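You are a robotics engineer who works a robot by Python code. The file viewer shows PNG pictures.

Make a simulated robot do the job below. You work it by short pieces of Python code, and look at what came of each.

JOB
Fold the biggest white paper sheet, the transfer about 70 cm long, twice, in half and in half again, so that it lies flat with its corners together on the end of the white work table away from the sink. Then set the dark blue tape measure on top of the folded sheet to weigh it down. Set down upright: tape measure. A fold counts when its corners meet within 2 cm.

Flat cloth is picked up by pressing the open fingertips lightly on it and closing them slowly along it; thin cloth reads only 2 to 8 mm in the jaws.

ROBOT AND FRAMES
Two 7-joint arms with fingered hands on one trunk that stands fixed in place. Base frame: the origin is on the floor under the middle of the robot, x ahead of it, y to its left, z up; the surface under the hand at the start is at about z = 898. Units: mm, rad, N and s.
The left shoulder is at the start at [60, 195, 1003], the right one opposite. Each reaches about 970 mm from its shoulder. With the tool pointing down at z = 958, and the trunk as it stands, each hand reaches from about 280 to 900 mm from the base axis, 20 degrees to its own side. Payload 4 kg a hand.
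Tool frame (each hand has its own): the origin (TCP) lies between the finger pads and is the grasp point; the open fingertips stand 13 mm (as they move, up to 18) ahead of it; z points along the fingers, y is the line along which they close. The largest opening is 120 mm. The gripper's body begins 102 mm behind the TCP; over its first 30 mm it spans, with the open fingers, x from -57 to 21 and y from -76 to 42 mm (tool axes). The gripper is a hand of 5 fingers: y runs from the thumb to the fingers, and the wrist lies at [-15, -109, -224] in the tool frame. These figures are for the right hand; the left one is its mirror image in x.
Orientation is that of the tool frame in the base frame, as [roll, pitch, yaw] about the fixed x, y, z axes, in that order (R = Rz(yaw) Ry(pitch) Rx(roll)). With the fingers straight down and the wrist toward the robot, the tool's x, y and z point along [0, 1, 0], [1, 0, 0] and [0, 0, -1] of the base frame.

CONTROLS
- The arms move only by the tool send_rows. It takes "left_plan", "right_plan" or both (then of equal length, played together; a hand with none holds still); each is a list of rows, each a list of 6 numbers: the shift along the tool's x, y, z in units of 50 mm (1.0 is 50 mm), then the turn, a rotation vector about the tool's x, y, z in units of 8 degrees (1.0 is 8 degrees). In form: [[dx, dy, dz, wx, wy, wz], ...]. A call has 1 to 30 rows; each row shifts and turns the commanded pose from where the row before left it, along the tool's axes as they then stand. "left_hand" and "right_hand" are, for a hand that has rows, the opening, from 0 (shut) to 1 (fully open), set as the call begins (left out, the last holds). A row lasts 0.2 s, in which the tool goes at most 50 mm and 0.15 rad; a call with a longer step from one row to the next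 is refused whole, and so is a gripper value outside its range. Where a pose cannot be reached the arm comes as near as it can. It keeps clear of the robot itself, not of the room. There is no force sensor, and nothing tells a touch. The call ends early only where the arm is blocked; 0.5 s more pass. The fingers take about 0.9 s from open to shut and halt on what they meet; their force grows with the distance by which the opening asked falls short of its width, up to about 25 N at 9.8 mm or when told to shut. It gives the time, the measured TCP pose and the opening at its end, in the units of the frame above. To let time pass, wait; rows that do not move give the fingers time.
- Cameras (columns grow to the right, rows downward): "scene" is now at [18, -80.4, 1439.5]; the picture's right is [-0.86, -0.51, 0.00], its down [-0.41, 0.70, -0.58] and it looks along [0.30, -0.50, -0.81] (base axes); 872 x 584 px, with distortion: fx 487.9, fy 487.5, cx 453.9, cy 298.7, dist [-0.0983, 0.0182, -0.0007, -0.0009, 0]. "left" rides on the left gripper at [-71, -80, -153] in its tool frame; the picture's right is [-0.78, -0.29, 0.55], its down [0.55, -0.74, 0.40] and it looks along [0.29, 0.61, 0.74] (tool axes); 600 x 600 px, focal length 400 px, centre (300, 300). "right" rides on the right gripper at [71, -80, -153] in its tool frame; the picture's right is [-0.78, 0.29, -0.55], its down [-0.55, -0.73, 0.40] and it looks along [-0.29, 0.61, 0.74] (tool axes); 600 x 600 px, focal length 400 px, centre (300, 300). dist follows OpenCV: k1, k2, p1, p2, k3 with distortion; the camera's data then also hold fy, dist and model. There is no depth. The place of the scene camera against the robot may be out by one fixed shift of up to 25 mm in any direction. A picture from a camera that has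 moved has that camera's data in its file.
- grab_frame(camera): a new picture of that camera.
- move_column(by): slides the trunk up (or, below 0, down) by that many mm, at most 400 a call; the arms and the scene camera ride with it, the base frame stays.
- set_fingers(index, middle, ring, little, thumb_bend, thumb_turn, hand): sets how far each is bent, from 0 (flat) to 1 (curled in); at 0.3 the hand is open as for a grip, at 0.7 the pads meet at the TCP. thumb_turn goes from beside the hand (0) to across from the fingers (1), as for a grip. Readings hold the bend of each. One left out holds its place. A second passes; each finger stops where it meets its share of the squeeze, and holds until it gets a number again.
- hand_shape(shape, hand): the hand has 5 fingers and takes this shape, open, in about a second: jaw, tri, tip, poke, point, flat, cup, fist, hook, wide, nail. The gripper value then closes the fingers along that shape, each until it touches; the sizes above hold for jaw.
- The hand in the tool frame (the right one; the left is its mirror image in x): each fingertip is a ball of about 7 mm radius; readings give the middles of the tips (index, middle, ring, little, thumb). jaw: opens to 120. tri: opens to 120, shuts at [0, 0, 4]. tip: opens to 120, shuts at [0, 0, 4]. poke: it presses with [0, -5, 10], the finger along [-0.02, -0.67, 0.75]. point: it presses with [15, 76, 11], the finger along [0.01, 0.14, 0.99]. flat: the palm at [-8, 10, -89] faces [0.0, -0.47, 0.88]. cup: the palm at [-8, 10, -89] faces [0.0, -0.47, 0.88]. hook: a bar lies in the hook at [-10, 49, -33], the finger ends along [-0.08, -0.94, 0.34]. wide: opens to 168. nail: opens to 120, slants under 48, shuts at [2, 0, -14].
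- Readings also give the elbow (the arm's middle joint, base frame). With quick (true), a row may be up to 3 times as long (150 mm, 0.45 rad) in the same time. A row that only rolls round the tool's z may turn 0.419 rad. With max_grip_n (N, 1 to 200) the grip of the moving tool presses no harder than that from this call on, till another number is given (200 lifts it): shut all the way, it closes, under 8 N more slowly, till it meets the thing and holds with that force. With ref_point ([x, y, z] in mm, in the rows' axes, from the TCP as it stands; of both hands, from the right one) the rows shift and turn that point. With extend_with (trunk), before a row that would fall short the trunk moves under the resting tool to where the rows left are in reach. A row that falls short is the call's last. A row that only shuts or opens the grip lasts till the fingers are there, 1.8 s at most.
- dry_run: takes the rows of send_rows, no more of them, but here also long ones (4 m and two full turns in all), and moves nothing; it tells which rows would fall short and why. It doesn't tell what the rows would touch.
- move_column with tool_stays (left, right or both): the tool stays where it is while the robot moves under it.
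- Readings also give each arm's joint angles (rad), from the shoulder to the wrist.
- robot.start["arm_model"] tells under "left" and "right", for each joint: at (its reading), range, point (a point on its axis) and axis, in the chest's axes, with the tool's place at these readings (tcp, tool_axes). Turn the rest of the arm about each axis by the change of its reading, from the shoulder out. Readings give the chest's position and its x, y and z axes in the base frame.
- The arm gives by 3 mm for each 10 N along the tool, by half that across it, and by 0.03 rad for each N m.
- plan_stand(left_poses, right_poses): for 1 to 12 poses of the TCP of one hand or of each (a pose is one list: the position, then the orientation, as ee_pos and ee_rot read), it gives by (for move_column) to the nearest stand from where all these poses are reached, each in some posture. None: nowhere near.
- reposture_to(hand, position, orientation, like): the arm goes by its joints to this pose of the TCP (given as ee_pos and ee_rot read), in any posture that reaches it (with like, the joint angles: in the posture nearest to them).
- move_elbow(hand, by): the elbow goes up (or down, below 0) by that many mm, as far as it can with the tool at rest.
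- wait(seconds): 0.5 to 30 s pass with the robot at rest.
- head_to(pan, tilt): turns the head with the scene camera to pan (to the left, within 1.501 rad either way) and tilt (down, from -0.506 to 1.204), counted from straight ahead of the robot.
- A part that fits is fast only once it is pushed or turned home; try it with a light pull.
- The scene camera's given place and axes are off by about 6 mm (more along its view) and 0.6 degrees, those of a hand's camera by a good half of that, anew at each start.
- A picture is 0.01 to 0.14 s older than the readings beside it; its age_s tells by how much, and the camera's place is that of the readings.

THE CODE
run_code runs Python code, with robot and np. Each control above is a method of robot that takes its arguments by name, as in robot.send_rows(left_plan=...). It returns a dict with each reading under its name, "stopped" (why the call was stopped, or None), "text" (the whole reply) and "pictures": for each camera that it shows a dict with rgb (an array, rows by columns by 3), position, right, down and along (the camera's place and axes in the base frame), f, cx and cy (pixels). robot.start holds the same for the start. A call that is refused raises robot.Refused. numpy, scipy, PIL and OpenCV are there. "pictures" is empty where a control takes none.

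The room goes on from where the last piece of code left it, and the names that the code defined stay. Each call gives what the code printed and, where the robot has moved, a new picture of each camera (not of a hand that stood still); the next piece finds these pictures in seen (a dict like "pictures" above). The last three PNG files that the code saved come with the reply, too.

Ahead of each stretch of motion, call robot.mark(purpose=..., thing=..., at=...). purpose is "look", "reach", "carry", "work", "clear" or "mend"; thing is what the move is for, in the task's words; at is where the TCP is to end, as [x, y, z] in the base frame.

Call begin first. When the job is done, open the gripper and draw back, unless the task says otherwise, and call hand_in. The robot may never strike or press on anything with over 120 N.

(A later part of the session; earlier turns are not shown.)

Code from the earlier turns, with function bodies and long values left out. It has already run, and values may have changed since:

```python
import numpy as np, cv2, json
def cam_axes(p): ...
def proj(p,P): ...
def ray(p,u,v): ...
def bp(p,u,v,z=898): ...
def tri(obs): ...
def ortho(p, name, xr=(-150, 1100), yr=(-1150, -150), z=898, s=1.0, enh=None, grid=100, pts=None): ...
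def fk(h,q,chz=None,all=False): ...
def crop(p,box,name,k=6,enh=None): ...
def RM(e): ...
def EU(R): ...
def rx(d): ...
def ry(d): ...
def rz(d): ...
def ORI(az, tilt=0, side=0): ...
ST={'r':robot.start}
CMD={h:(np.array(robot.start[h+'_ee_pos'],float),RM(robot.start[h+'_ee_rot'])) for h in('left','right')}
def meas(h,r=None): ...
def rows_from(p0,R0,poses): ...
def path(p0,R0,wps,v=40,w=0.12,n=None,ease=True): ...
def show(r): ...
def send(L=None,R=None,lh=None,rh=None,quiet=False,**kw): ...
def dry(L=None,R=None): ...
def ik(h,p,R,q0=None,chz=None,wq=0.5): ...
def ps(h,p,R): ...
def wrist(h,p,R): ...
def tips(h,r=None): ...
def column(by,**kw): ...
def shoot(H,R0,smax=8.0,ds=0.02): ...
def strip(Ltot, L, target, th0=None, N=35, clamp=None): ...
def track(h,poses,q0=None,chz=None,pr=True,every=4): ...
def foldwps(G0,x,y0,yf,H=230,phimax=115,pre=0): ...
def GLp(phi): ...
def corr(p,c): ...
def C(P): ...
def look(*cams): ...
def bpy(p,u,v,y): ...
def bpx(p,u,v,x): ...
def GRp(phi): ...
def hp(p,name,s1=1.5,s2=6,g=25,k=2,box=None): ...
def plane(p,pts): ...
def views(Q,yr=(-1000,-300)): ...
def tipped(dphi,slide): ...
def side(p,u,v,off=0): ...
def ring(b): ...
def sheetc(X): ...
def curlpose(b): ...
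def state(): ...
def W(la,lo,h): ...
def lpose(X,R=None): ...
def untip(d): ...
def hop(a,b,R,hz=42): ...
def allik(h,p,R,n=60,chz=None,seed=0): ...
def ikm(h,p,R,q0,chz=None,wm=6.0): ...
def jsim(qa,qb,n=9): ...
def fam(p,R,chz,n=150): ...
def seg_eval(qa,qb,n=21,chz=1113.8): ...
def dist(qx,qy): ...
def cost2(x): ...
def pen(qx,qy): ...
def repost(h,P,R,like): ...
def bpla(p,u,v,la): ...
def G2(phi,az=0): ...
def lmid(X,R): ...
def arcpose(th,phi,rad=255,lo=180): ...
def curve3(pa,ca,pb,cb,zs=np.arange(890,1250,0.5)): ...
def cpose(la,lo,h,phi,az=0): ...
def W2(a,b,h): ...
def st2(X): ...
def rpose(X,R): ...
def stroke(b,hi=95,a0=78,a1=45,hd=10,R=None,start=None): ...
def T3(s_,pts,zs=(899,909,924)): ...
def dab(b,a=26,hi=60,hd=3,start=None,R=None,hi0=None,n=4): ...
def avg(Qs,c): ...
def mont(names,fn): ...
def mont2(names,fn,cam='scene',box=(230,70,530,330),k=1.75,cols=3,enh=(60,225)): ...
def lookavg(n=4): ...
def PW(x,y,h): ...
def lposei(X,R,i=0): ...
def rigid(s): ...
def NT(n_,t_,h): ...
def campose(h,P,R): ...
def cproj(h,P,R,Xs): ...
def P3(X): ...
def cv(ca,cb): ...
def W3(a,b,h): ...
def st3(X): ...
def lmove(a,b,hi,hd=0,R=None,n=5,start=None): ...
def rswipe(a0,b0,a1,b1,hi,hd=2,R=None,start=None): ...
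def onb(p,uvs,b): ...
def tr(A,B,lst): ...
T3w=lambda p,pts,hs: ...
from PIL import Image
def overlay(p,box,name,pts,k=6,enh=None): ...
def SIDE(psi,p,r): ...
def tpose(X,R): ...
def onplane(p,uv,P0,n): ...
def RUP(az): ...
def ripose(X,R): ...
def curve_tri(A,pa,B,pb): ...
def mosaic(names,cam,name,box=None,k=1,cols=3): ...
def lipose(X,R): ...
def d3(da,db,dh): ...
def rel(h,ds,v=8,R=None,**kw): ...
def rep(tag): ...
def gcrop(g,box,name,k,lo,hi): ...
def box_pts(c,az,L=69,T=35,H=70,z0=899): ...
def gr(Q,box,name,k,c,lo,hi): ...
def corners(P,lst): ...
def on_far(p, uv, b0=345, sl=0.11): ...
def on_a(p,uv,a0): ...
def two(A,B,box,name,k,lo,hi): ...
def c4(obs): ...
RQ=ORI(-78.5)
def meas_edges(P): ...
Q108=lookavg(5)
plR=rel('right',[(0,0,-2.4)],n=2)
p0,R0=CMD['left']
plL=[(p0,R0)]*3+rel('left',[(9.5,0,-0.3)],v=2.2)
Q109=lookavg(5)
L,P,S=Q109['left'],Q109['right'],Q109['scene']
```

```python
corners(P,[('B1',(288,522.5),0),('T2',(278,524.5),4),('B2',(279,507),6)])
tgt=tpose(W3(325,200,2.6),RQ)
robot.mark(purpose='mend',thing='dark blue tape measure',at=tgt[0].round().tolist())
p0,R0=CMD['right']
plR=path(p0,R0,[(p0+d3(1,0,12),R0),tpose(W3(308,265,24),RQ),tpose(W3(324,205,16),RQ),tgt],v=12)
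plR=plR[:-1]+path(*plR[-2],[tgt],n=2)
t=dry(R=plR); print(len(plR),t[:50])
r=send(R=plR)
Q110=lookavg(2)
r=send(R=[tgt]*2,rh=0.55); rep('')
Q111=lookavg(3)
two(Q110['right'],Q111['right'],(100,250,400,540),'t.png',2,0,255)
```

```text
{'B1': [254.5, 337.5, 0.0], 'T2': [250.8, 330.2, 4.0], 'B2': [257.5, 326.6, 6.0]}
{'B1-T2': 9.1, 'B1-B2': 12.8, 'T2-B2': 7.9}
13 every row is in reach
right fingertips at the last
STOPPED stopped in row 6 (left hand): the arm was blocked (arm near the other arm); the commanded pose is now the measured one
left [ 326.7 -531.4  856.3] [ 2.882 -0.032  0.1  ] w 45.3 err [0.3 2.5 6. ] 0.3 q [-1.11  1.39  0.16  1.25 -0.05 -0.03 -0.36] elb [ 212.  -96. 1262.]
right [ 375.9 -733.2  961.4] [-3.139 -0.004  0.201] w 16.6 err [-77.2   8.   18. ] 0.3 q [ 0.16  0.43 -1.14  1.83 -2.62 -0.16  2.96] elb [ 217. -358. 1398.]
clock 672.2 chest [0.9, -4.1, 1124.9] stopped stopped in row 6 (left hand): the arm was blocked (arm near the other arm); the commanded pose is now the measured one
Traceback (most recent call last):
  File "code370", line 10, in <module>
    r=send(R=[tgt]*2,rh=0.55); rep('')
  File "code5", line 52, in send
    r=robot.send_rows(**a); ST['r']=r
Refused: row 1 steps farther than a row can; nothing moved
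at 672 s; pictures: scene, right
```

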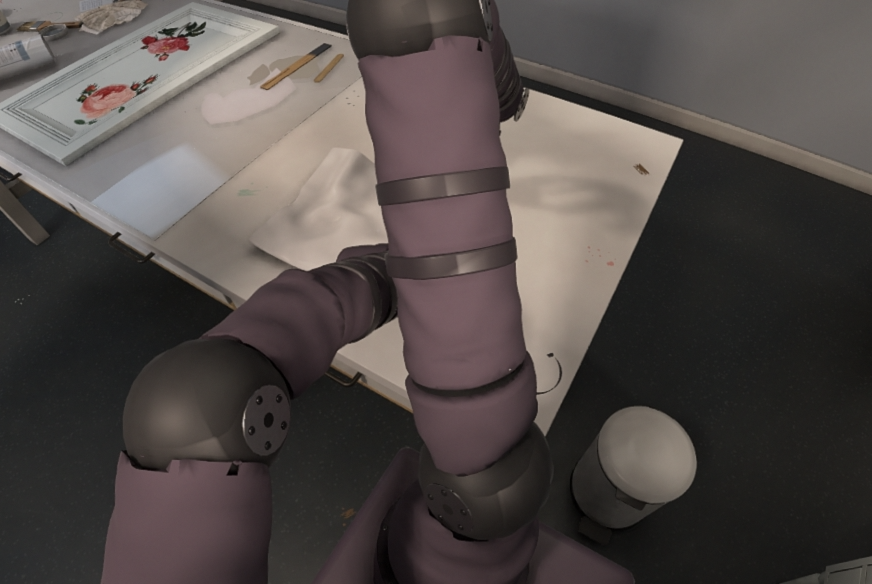

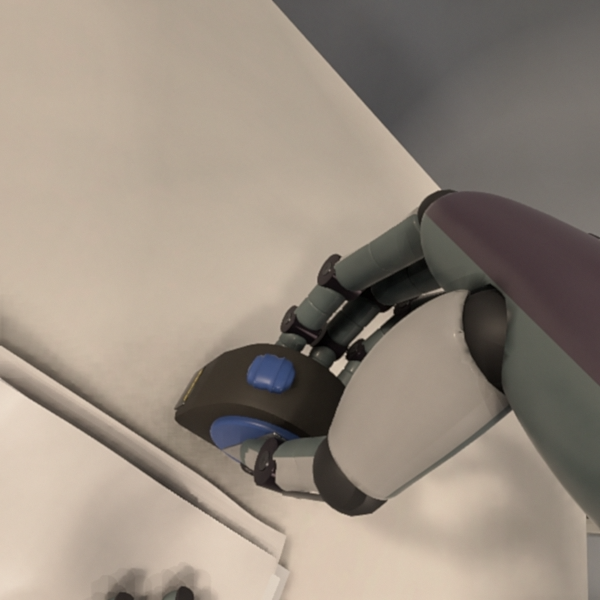

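```python
print(ST['r']['text'])
am=robot.start['arm_model']['right']
print({k:v for k,v in am.items() if k!='joints'} if isinstance(am,dict) else '')
try:
    for j in am['joints']: print(j)
except Exception as e: print(am)
rep('')
Q110=lookavg(4); P=Q110['right']
crop(P,(230,500,330,600),'c.png',k=9,enh=(130,235))
```

```text
clock: 672.2
left_ee_pos: [326.7, -531.4, 856.3]
left_ee_rot: [2.882, -0.032, 0.1]
left_width: 45.3
left_shape: fingers
left_bend: [0.0, 0.0, 0.0, 0.0, 0.34, 0.0]
left_fingertips: [[-11.6, 117.2, -25.8], [11.5, 128.0, -19.6], [34.6, 118.9, -25.2], [55.8, 93.9, -39.6], [-46.3, 75.7, -52.7]]
left_joint angles: [-1.107, 1.386, 0.157, 1.246, -0.049, -0.031, -0.365]
left_elbow: [212.3, -96.2, 1262.1]
right_ee_pos: [375.9, -733.2, 961.4]
right_ee_rot: [-3.139, -0.004, 0.201]
right_width: 16.6
right_shape: jaw
right_bend: [0.67, 0.68, 0.69, 0.71, 0.6, 1.0]
right_fingertips: [[6.7, 11.3, 5.3], [-9.7, 10.2, 4.2], [-25.5, 10.7, -0.9], [-42.5, 7.2, -15.8], [-0.1, -29.4, 4.0]]
right_joint angles: [0.159, 0.433, -1.138, 1.833, -2.621, -0.164, 2.965]
right_elbow: [217.1, -358.4, 1397.7]
right joints allow a turn about the tool's z of: [0.175, -0.175]
trunk travel left (down, up): [-547.0, 43.0]
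chest position: [0.9, -4.1, 1124.9]
chest axes: [[1.0, -0.0001, -0.0004], [0.0001, 1.0, 0.0032], [0.0004, -0.0032, 1.0]]
head pan, tilt: [-1.037, 0.946]
stopped in row 6 (left hand): the arm was blocked (arm near the other arm); the commanded pose is now the measured one
{'at': [0.35657, -0.14364, -0.00489, 1.48685, -0.05027, 1.07704, -0.47246], 'range': [[-2.25147, 2.25147], [-1.46608, 2.05949], [-2.56563, 2.56563], [0.03491, 2.56563], [-2.86234, 2.86234], [-2.00713, 2.00713], [-3.00197, 3.00197]], 'point': [[59.0, -136.4, -155.6], [58.8, -193.2, 0.6], [44.5, -223.9, 100.7], [46.0, -310.0, 334.9], [141.1, -365.1, 381.2], [336.7, -519.3, 386.5], [378.9, -519.4, 330.6]], 'axis': [[0.0011, 0.3415, -0.9399], [0.3487, 0.8807, 0.3205], [-0.1353, -0.2911, 0.9471], [0.3533, 0.8789, 0.3206], [0.9111, -0.401, 0.0954], [0.3635, 0.8908, 0.2728], [0.603, -0.0017, -0.7978]], 'slides': [False, False, False, False, False, False, False], 'tcp': [445.7, -504.8, 162.9], 'tool_axes': [[0.0005, 1.0, -0.0017], [1.0, -0.0005, 0.0015], [0.0015, -0.0017, -1.0]]}
{'at': [0.35657, -0.14364, -0.00489, 1.48685, -0.05027, 1.07704, -0.47246], 'range': [[-2.25147, 2.25147], [-1.46608, 2.05949], [-2.56563, 2.56563], [0.03491, 2.56563], [-2.86234, 2.86234], [-2.00713, 2.00713], [-3.00197, 3.00197]], 'point': [[59.0, -136.4, -155.6], [58.8, -193.2, 0.6], [44.5, -223.9, 100.7], [46.0, -310.0, 334.9], [141.1, -365.1, 381.2], [336.7, -519.3, 386.5], [378.9, -519.4, 330.6]], 'axis': [[0.0011, 0.3415, -0.9399], [0.3487, 0.8807, 0.3205], [-0.1353, -0.2911, 0.9471], [0.3533, 0.8789, 0.3206], [0.9111, -0.401, 0.0954], [0.3635, 0.8908, 0.2728], [0.603, -0.0017, -0.7978]], 'slides': [False, False, False, False, False, False, False], 'tcp': [445.7, -504.8, 162.9], 'tool_axes': [[0.0005, 1.0, -0.0017], [1.0, -0.0005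, 0.0015], [0.0015, -0.0017, -1.0]]}
 [0.0, 0.0, 0.0, 0.0, 0.34, 0.0] [0.67, 0.68, 0.69, 0.71, 0.6, 1.0]
[[210.7, 307.2, 11.9], [224.4, 285.0, 9.4], [215.9, 261.3, 13.3], [189.7, 238.3, 21.4], [161.2, 338.8, 26.1]]
[[323.7, 265.5, 57.1], [323.1, 281.9, 58.1], [324.0, 297.7, 63.2], [321.0, 314.9, 78.0], [283.2, 273.4, 58.5]]
at 672 s; pictures: c.png
```

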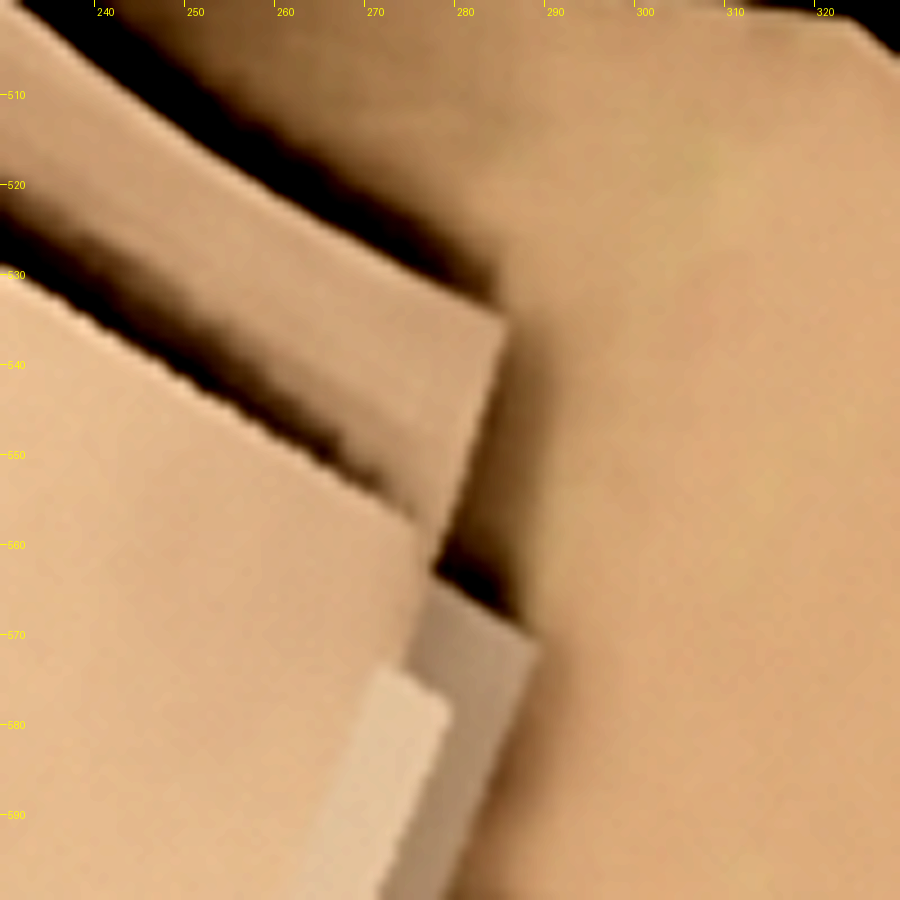

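```python
corners(P,[('B1',(289.5,571),0),('T1',(286,535),6),('T2',(280,578.5),4),('B2',(277,558),6)])
RK=ORI(-20)
tgt=tpose(W3(338,420,3.0),RK)
robot.mark(purpose='mend',thing='dark blue tape measure',at=tgt[0].round().tolist())
p0,R0=CMD['right']
plR=path(p0,R0,[tpose(W3(305,300,34),ORI(-68)),tpose(W3(325,370,38),ORI(-42)),tpose(W3(338,418,14),RK)],v=20,w=0.1)
plR=plR+path(*plR[-1],[tgt],n=3)
t=dry(R=plR); print(len(plR),t[:50])
if t.startswith('every'):
    r=send(R=plR); rep('')
```

```text
{'B1': [256.9, 334.1, 0.0], 'T1': [270.0, 322.2, 6.0], 'T2': [251.7, 327.5, 4.0], 'B2': [258.9, 321.2, 6.0]}
{'B1-T1': 18.7, 'B1-T2': 9.3, 'B1-B2': 14.4, 'T1-T2': 19.2, 'T1-B2': 11.1, 'T2-B2': 9.8}
15 every row is in reach
right fingertips at the last
left [ 329.  -532.1  855.3] [ 2.88  -0.03   0.101] w 45.3 err [2.6 1.8 5. ] 0.3 q [-1.1   1.38  0.16  1.25 -0.05 -0.03 -0.37] elb [ 214.  -94. 1261.]
right [ 246.1 -786.1  944.8] [-3.139e+00  1.000e-03  1.223e+00] w 16.5 err [ 1.9 -1.   1. ] 0.2 q [ 1.35  0.37 -0.18  1.67 -2.12 -0.74  1.22] elb [  88. -453. 1367.]
clock 676.6 chest [1.4, -4.1, 1124.4] stopped None
 [0.0, 0.0, 0.0, 0.0, 0.34, 0.0] [0.67, 0.68, 0.69, 0.71, 0.6, 1.0]
[[211.7, 304.8, 11.2], [225.4, 282.6, 8.7], [216.9, 258.9, 12.4], [190.6, 236.0, 20.5], [162.2, 336.4, 25.4]]
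[[342.6, 397.4, 40.9], [357.3, 404.6, 41.6], [370.5, 413.6, 46.8], [382.6, 424.5, 61.6], [327.6, 435.1, 41.9]]
at 677 s; pictures: scene, right
```

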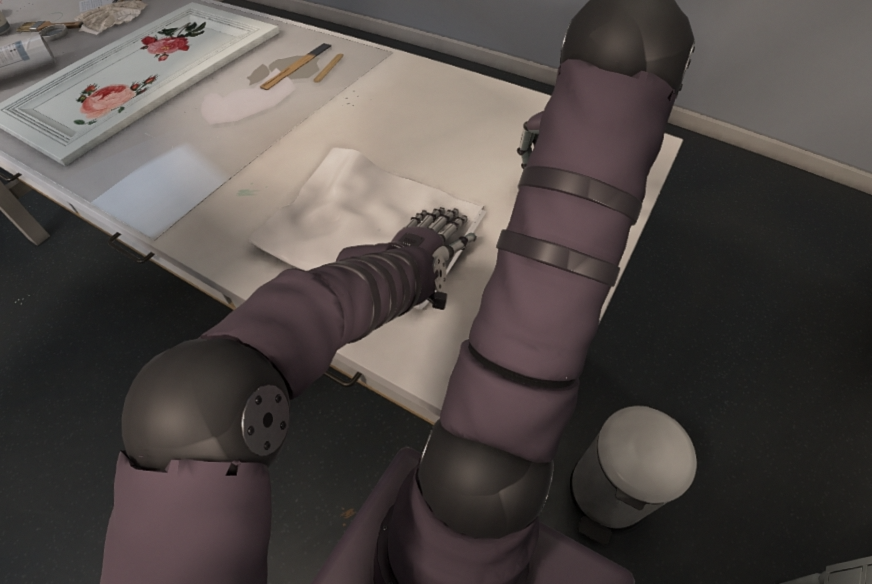

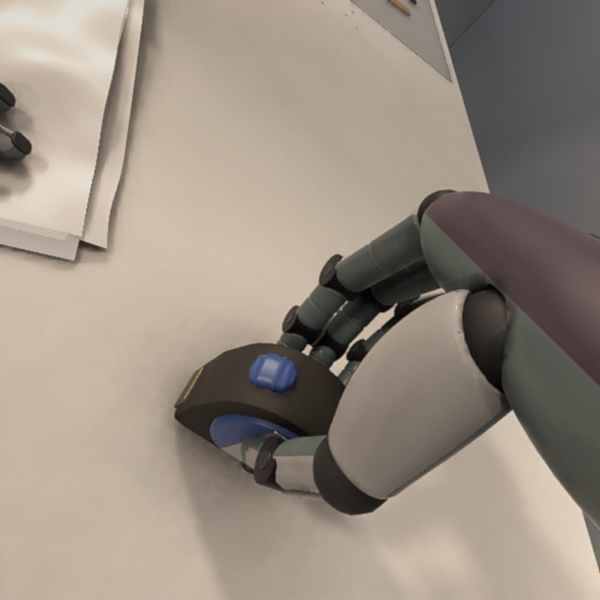

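```python
Q111=lookavg(4); P=Q111['right']
crop(P,(30,200,130,280),'c.png',k=10,enh=(120,235))
TGK=CMD['right']
robot.mark(purpose='clear',thing='dark blue tape measure',at=(TGK[0]+[0,0,60]).round().tolist())
plR=[TGK]*3+path(*TGK,[(TGK[0]+[0,0,62],TGK[1])],v=22)
r=send(R=plR,rh=0.55); rep('')
Q112=lookavg(4)
crop(Q112['right'],(0,220,140,360),'c2.png',k=7,enh=(120,235))
crop(Q112['scene'],(240,130,500,300),'s.png',k=4,enh=(110,215))
```

```text
left [ 329.  -532.1  855.3] [ 2.882 -0.03   0.101] w 45.3 err [2.6 1.8 5. ] 0.4 q [-1.1   1.38  0.16  1.25 -0.05 -0.03 -0.36] elb [ 211.  -93. 1261.]
right [ 246.2 -785.5 1006.2] [-3.139e+00  2.000e-03  1.223e+00] w 67.5 err [ 2.  -0.4  0.4] 0.2 q [ 1.3   0.28 -0.24  1.62 -2.22 -0.83  1.36] elb [  87. -430. 1389.]
clock 679.3 chest [1.4, -3.9, 1124.4] stopped None
 [0.0, 0.0, 0.0, 0.0, 0.34, 0.0] [0.48, 0.48, 0.48, 0.48, 0.47, 1.0]
[[211.8, 304.8, 10.9], [225.5, 282.6, 8.4], [217.0, 258.9, 12.2], [190.8, 236.0, 20.3], [162.4, 336.4, 25.2]]
[[356.5, 371.4, 102.1], [372.0, 379.3, 101.6], [386.7, 388.0, 106.9], [400.5, 394.2, 122.3], [321.0, 444.7, 103.2]]
at 679 s; pictures: scene, right, c.png, c2.png, s.png
```

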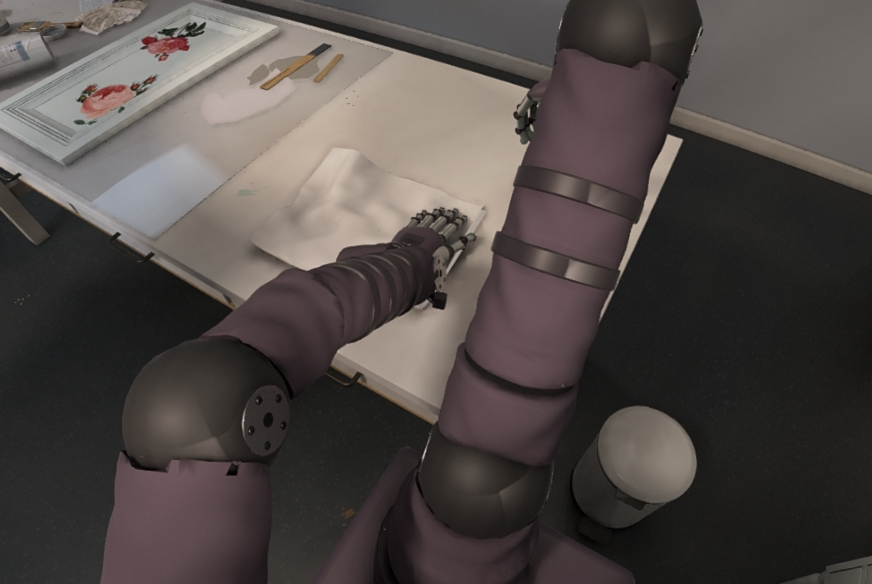

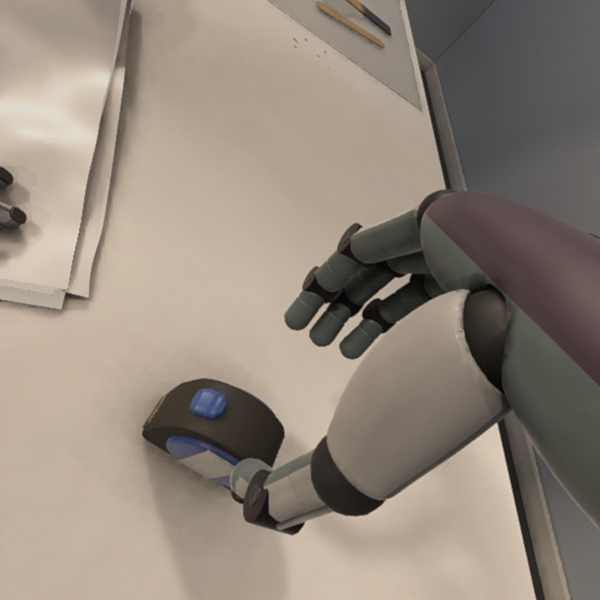

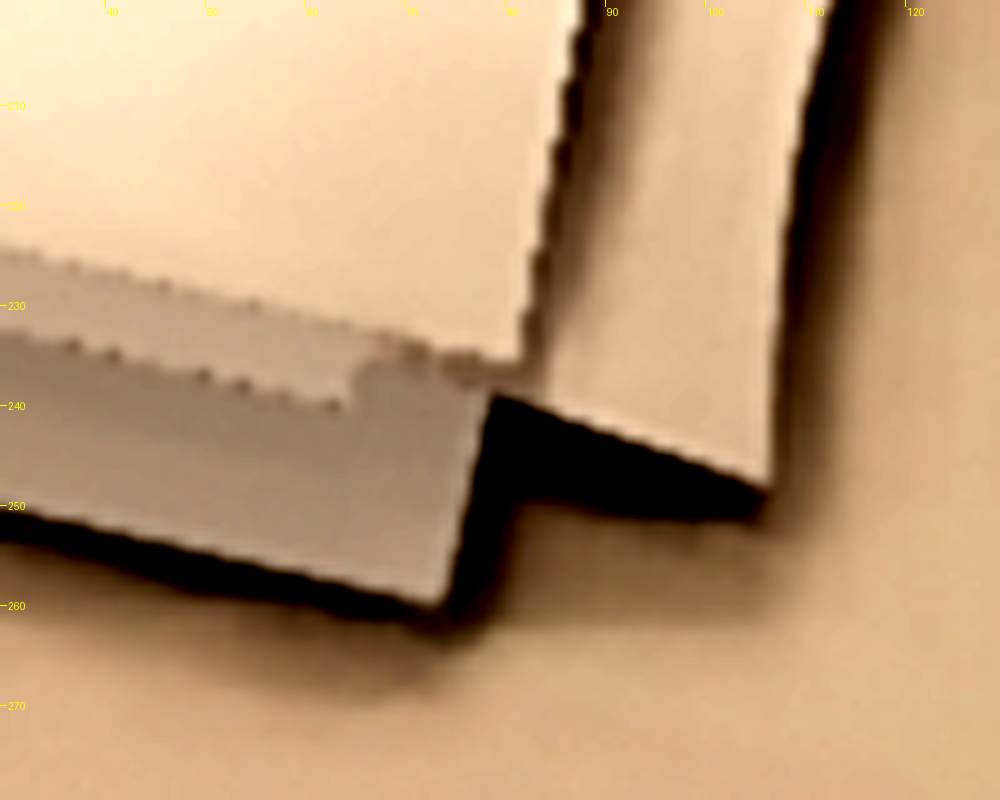

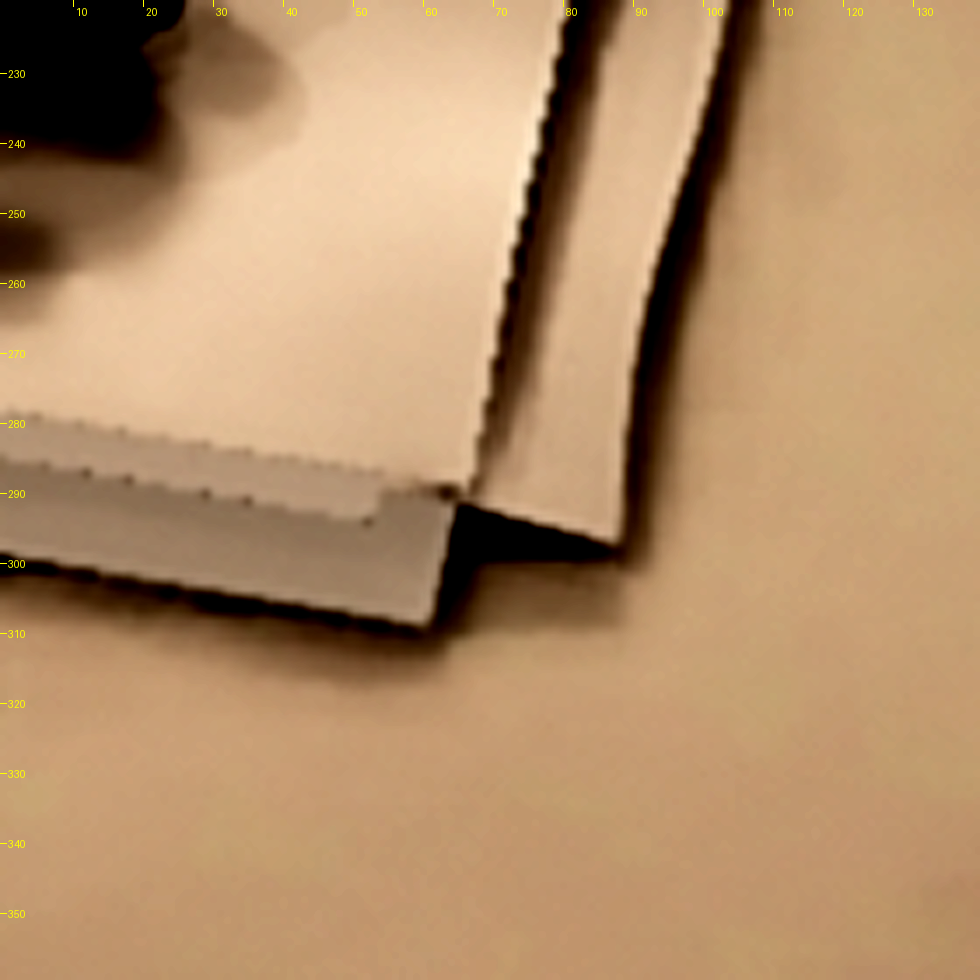

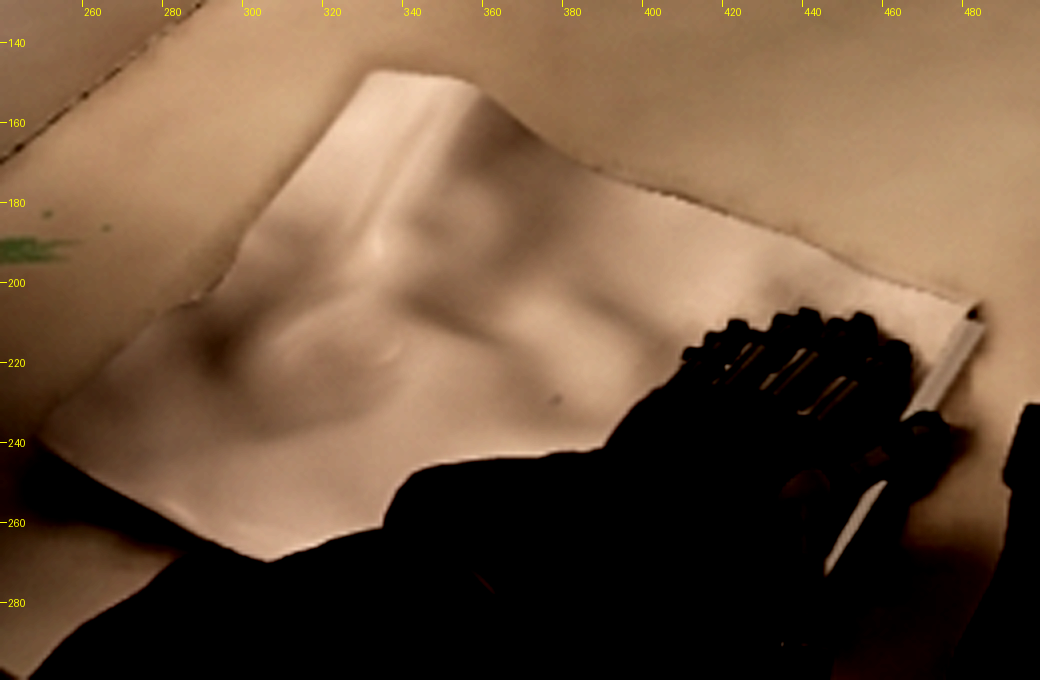

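```python
A,B=Q111['right'],Q112['right']
c4({'B1':[(A,74,260),(B,61,309)],'T1':[(A,106.5,248.5),(B,88.5,297.5)],'T2':[(A,64.5,240.5),(B,53.5,294)],'B2':[(A,81.5,235.5),(B,66.5,289)]})
T3w(B,[('B1far',(0,298)),('T2far',(0,284.5)),('B2far',(0,278)),('T1e',(93,260)),('T1e2',(101,232)),('B2e',(72,260))],[0,4,7])
overlay(B,(120,350,300,510),'t.png',box_pts(W3(338,420,0)[:2],-110,L=66,T=32,H=66),k=5)
print(W3(338,420,0))
```

```text
B1 [257.  333.5  -4.9] [[-2.0, -0.6], [1.7, 0.3]]
T1 [271.3 324.8  -3. ] [[-1.6, -0.6], [1.4, 0.4]]
T2 [251.9 325.8  -0.7] [[-1.8, -0.5], [1.5, 0.2]]
B2 [258.5 323.1   2.5] [[-2.3, -0.7], [1.9, 0.4]]
{'B1-T1': (16.8, 16.7), 'B1-T2': (10.1, 9.2), 'B1-B2': (12.9, 10.5), 'T1-T2': (19.6, 19.4), 'T1-B2': (14.0, 12.9), 'T2-B2': (7.8, 7.1)}
B1far [[226.0, 332.0, 0.0], [226.0, 334.0, 4.0], [226.0, 335.0, 7.0]]
T2far [[225.0, 324.0, 0.0], [225.0, 325.0, 4.0], [225.0, 327.0, 7.0]]
B2far [[224.0, 319.0, 0.0], [224.0, 321.0, 4.0], [224.0, 323.0, 7.0]]
T1e [[271.0, 299.0, 0.0], [271.0, 301.0, 4.0], [270.0, 302.0, 7.0]]
T1e2 [[275.0, 276.0, 0.0], [274.0, 278.0, 4.0], [274.0, 280.0, 7.0]]
B2e [[259.0, 301.0, 0.0], [259.0, 303.0, 4.0], [259.0, 305.0, 7.0]]
[ 235.07382779 -783.79725514  899.        ]
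at 679 s; pictures: t.png
```

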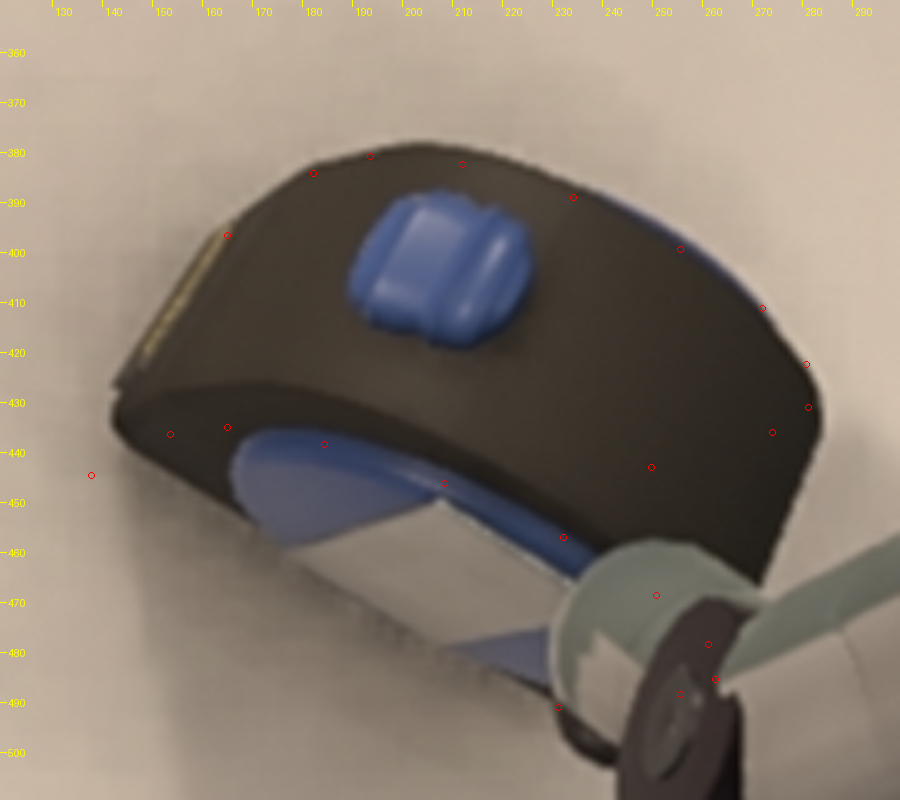

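```python
robot.mark(purpose='mend',thing='folded white sheet',at=W3(260,316,50).round().tolist())
r=robot.set_fingers(hand='right',index=0.665,middle=0.2,ring=0.3,little=0.58,thumb_bend=0.5,thumb_turn=1.0); ST['r']=r
ft=np.array(r['right_fingertips']); print(ft, r['right_bend'])
RC=ORI(-70,1.3)
def thpose(X,R=RC): return (np.array(X,float)-R@ft[4],R)
ph=thpose(W3(231,325.5,42))
print([st3(ph[0]+RC@f).round(1).tolist() for f in ft])
p0,R0=CMD['right']
plR=path(p0,R0,[(W3(310,380,108),ORI(-42,0.5)),(ph[0]+d3(8,8,28),ORI(-64,1.3)),ph],v=25,w=0.11)
t=dry(R=plR); print(len(plR),t[:60])
```

```text
[[  5.7  12.6   4.6]
 [-10.9  85.3   2.8]
 [-27.4  67.9  -0.3]
 [-43.2  30.3 -14.8]
 [ -0.3 -37.8   2.4]] [0.66, 0.22, 0.3, 0.57, 0.48, 1.0]
[[279.6, 310.8, 40.9], [354.0, 314.6, 44.4], [339.7, 333.8, 47.1], [305.1, 356.0, 60.7], [231.0, 325.5, 42.0]]
10 every row is in reach
right fingertips at the last pose, as
at 681 s; pictures: scene, right
```

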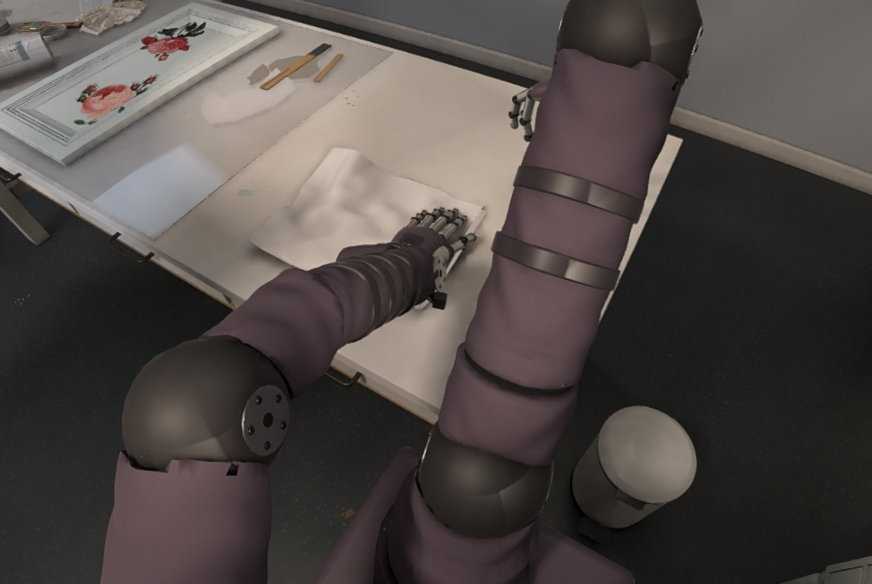

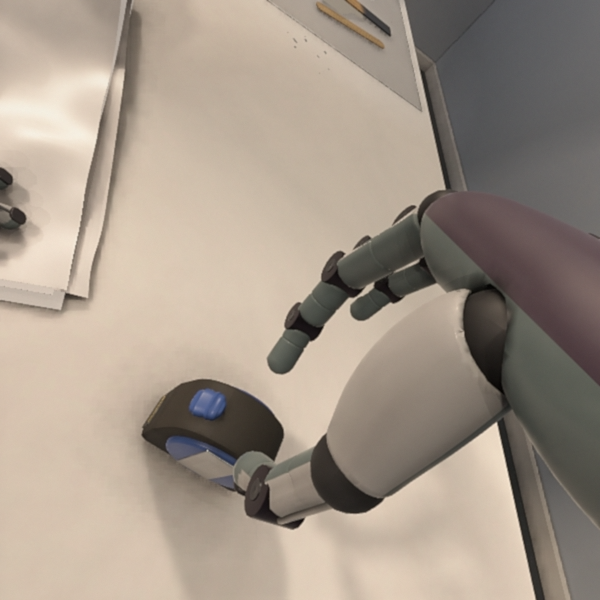

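```python
ft=np.array([[5.7,11,4.6],[-10.9,85.3,2.8],[-27.4,67.9,-0.3],[-43.2,30.3,-14.8],[-0.3,-28,3]])
ph=thpose(W3(231,325.5,40))
plR=path(p0,R0,[(W3(310,380,108),ORI(-42,0.5)),(ph[0]+d3(8,8,28),ORI(-64,1.3)),ph],v=22,w=0.1)
r=send(R=plR)
if not r['stopped']:
    r=robot.set_fingers(hand='right',index=0.675,thumb_bend=0.555); ST['r']=r
    print(r['right_fingertips'], r['right_bend']); rep('')
    Q113=lookavg(3); P=Q113['right']
    tp=tips('right')
    overlay(P,(150,340,350,520),'c.png',[('i',np.r_[tp[0][:2],902]),('t',np.r_[tp[4][:2],902])],k=5,enh=(60,235))
```

```text
left [ 329.2 -531.9  855.2] [ 2.88  -0.03   0.101] w 45.3 err [2.8 2.  4.9] 0.3 q [-1.1   1.39  0.16  1.24 -0.05 -0.03 -0.36] elb [ 214.  -97. 1261.]
right [ 322.6 -690.2  942.9] [ 3.122e+00 -2.000e-03  3.460e-01] w 36.7 err [ 3.2 -2.   0.3] 0.3 q [-0.15  0.55 -1.35  2.16 -0.82 -0.23  1.2 ] elb [ 254. -303. 1402.]
clock 684.8 chest [1.1, -1.6, 1125.4] stopped None
[[6.4, 10.7, 4.4], [-11.0, 89.1, 2.3], [-27.4, 67.9, -0.3], [-43.2, 30.3, -14.8], [-0.2, -30.8, 3.8]] [0.67, 0.2, 0.3, 0.57, 0.49, 1.0]
 [0.0, 0.0, 0.0, 0.0, 0.34, 0.0] [0.67, 0.2, 0.3, 0.57, 0.49, 1.0]
[[211.6, 304.5, 11.1], [225.3, 282.3, 8.6], [216.8, 258.6, 12.3], [190.5, 235.6, 20.4], [162.1, 336.1, 25.3]]
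[[270.7, 309.1, 39.8], [350.9, 312.7, 43.4], [332.8, 332.5, 45.6], [298.2, 354.7, 59.3], [230.9, 322.8, 39.6]]
at 686 s; pictures: scene, right, c.png
```

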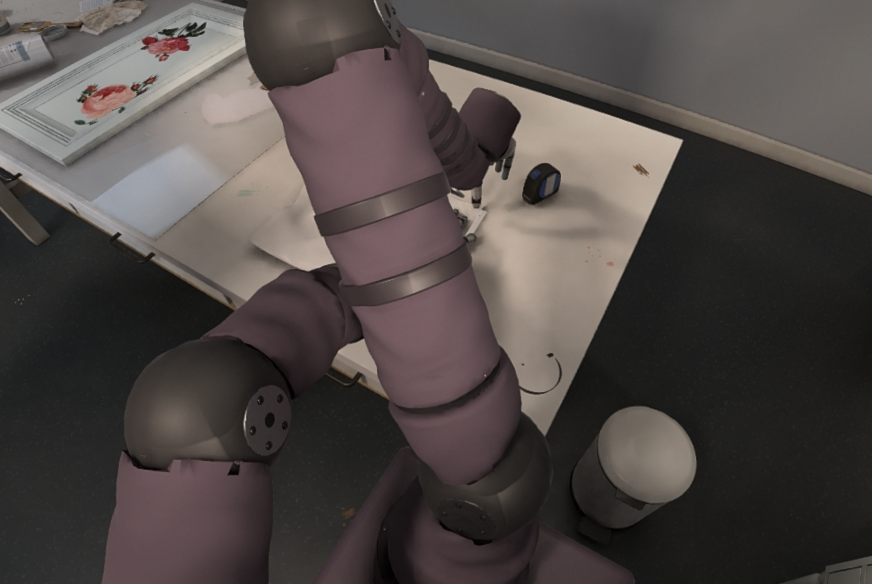

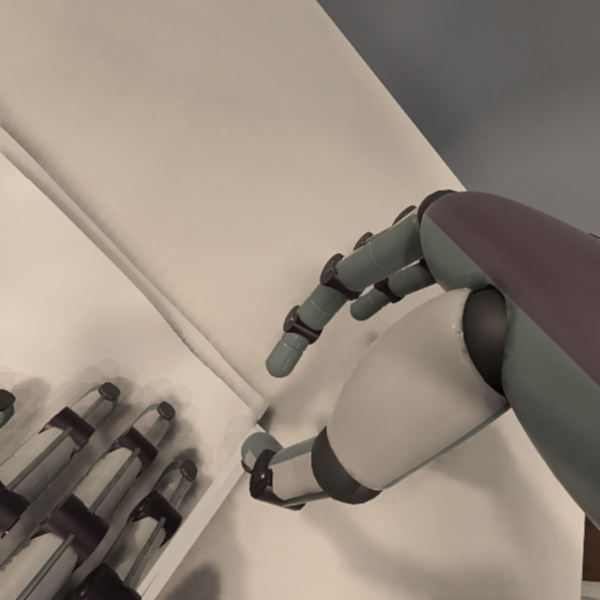

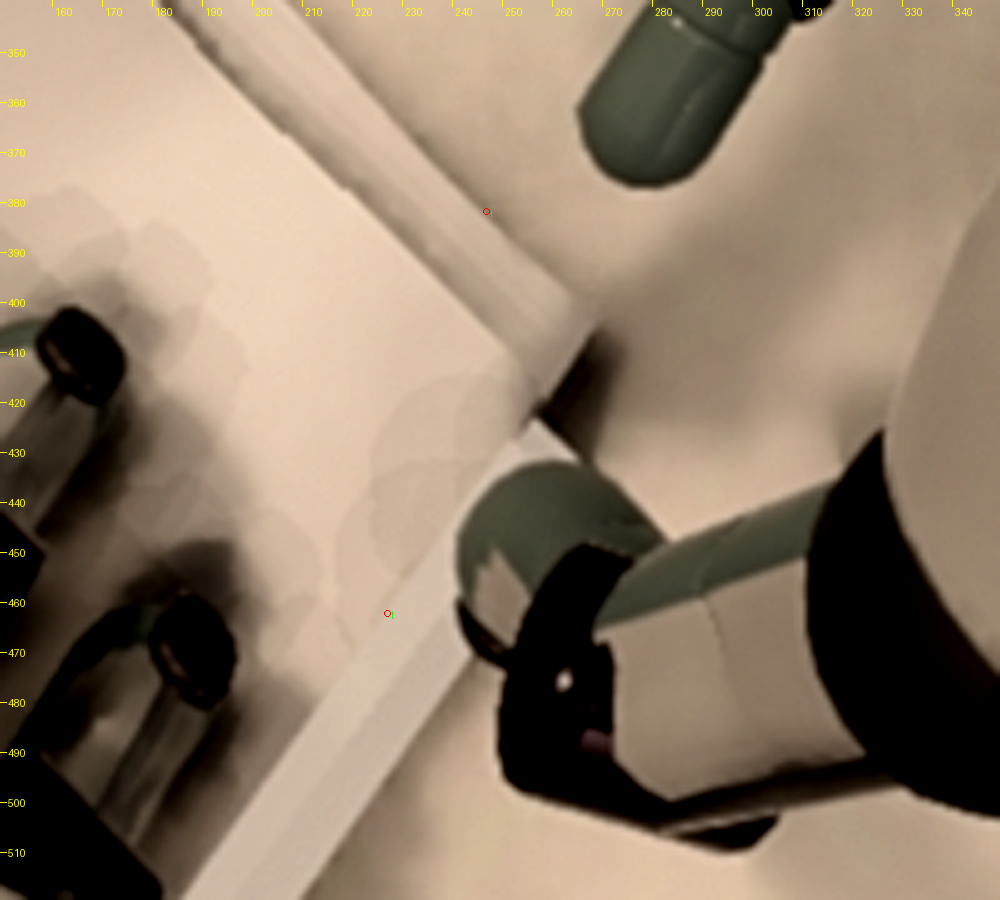

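```python
robot.mark(purpose='mend',thing='folded white sheet',at=(CMD['right'][0]+d3(-2.5,1.5,-31)).round().tolist())
r=send(R=rel('right',[(-2.5,1.5,-24)],v=6)); rep('')
Q114=lookavg(3); P=Q114['right']
tp=tips('right')
overlay(P,(180,320,340,500),'c.png',[('i',np.r_[tp[0][:2],902]),('t',np.r_[tp[4][:2],903]),('I',tp[0]),('T',tp[4])],k=6,enh=(60,235))
```

```text
left [ 329.2 -532.   855.2] [ 2.88  -0.03   0.101] w 45.3 err [2.8 1.9 4.9] 0.3 q [-1.1   1.39  0.16  1.24 -0.05 -0.03 -0.36] elb [ 211.  -94. 1263.]
right [ 318.9 -687.1  919.3] [ 3.122e+00 -1.000e-03  3.460e-01] w 26.2 err [ 1.4 -1.2  0.7] 0.3 q [-0.09  0.62 -1.31  2.16 -0.73 -0.3   1.16] elb [ 277. -306. 1383.]
clock 687.4 chest [1.1, -1.6, 1125.2] stopped None
 [0.0, 0.0, 0.0, 0.0, 0.34, 0.0] [0.67, 0.2, 0.3, 0.57, 0.49, 1.0]
[[211.7, 304.6, 11.1], [225.4, 282.4, 8.6], [216.8, 258.7, 12.3], [190.6, 235.7, 20.4], [162.2, 336.2, 25.3]]
[[266.9, 312.5, 16.1], [347.0, 316.3, 19.7], [328.9, 336.1, 21.9], [294.3, 358.1, 35.6], [227.1, 326.1, 15.9]]
at 687 s; pictures: scene, right, c.png
```

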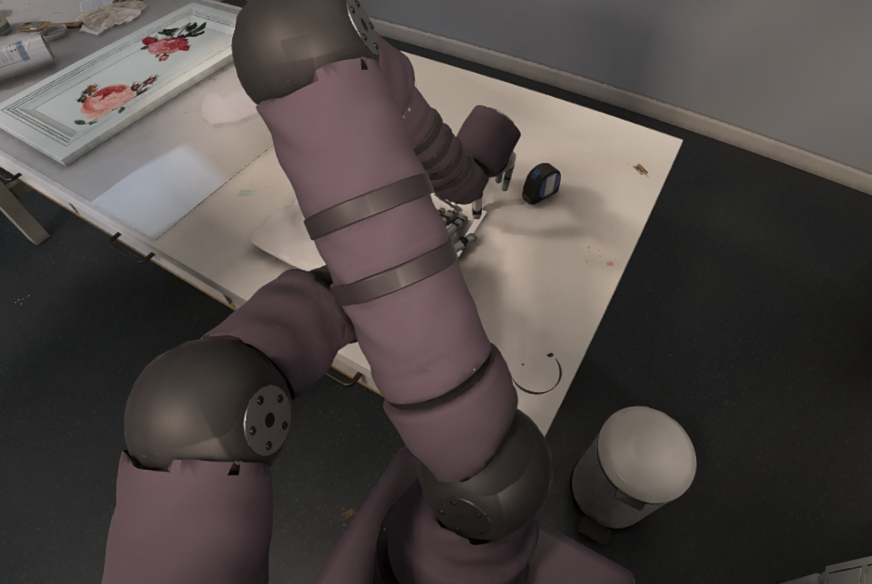

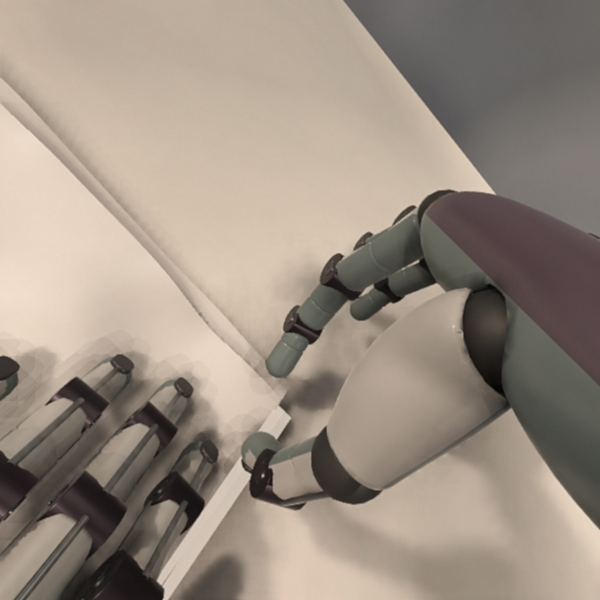

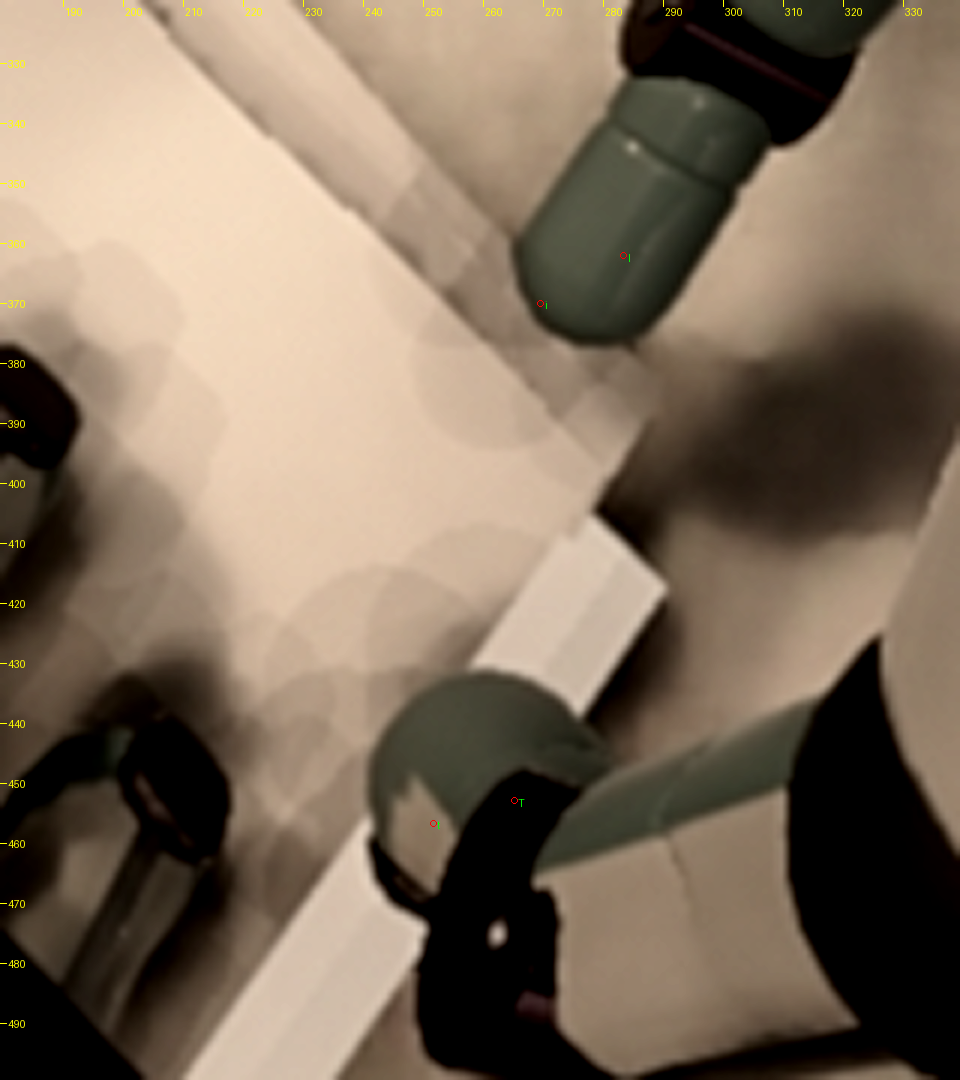

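```python
r=send(R=rel('right',[(1,0.3,-9.5)],v=3)); rep('')
Q115=lookavg(3)
robot.mark(purpose='mend',thing='folded white sheet',at=(CMD['left'][0]+d3(-55,0,14)).round().tolist())
r=send(L=rel('left',[(-1,0,10),(-20,0,15),(-55,0,14)],v=8)); rep('')
Q116=lookavg(3)
two(Q115['right'],Q116['right'],(180,320,340,500),'c.png',4,60,235)
```

```text
left [ 329.1 -531.8  855.3] [ 2.882 -0.03   0.101] w 45.3 err [2.7 2.1 5. ] 0.4 q [-1.1   1.39  0.16  1.24 -0.05 -0.03 -0.36] elb [ 213.  -96. 1261.]
right [ 318.7 -686.5  912.1] [ 3.124 -0.004  0.346] w 26.2 err [1.3 0.5 3. ] 0.4 q [-0.05  0.61 -1.25  2.15 -0.65 -0.28  1.08] elb [ 276. -311. 1383.]
clock 688.8 chest [0.9, -1.2, 1125.2] stopped None
 [0.0, 0.0, 0.0, 0.0, 0.34, 0.0] [0.67, 0.2, 0.3, 0.57, 0.49, 1.0]
[[211.5, 304.7, 10.9], [225.2, 282.4, 8.4], [216.7, 258.8, 12.2], [190.5, 235.8, 20.3], [162.1, 336.3, 25.2]]
[[266.2, 312.6, 8.9], [346.4, 316.4, 12.3], [328.3, 336.2, 14.5], [293.7, 358.3, 28.3], [226.9, 325.4, 9.9]]
left [ 318.8 -477.3  869.9] [ 2.88  -0.03   0.101] w 45.3 err [1.9 2.4 5.6] 0.3 q [-1.06  1.24  0.17  1.51 -0.02 -0.14 -0.41] elb [ 222.  -67. 1306.]
right [ 318.8 -686.4  912.1] [ 3.124 -0.004  0.346] w 26.2 err [1.4 0.6 3. ] 0.4 q [-0.05  0.61 -1.25  2.15 -0.65 -0.27  1.08] elb [ 272. -311. 1382.]
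clock 691.2 chest [1.0, -1.1, 1125.1] stopped None
 [0.0, 0.0, 0.0, 0.0, 0.34, 0.0] [0.67, 0.2, 0.3, 0.57, 0.49, 1.0]
[[156.0, 305.4, 25.8], [169.7, 283.1, 23.3], [160.3, 260.5, 26.8], [134.9, 236.5, 35.1], [106.5, 337.0, 40.0]]
[[266.1, 312.5, 8.9], [346.3, 316.3, 12.3], [328.2, 336.1, 14.5], [293.6, 358.1, 28.3], [226.8, 325.3, 9.9]]
at 691 s; pictures: scene, right, left, c.png
```

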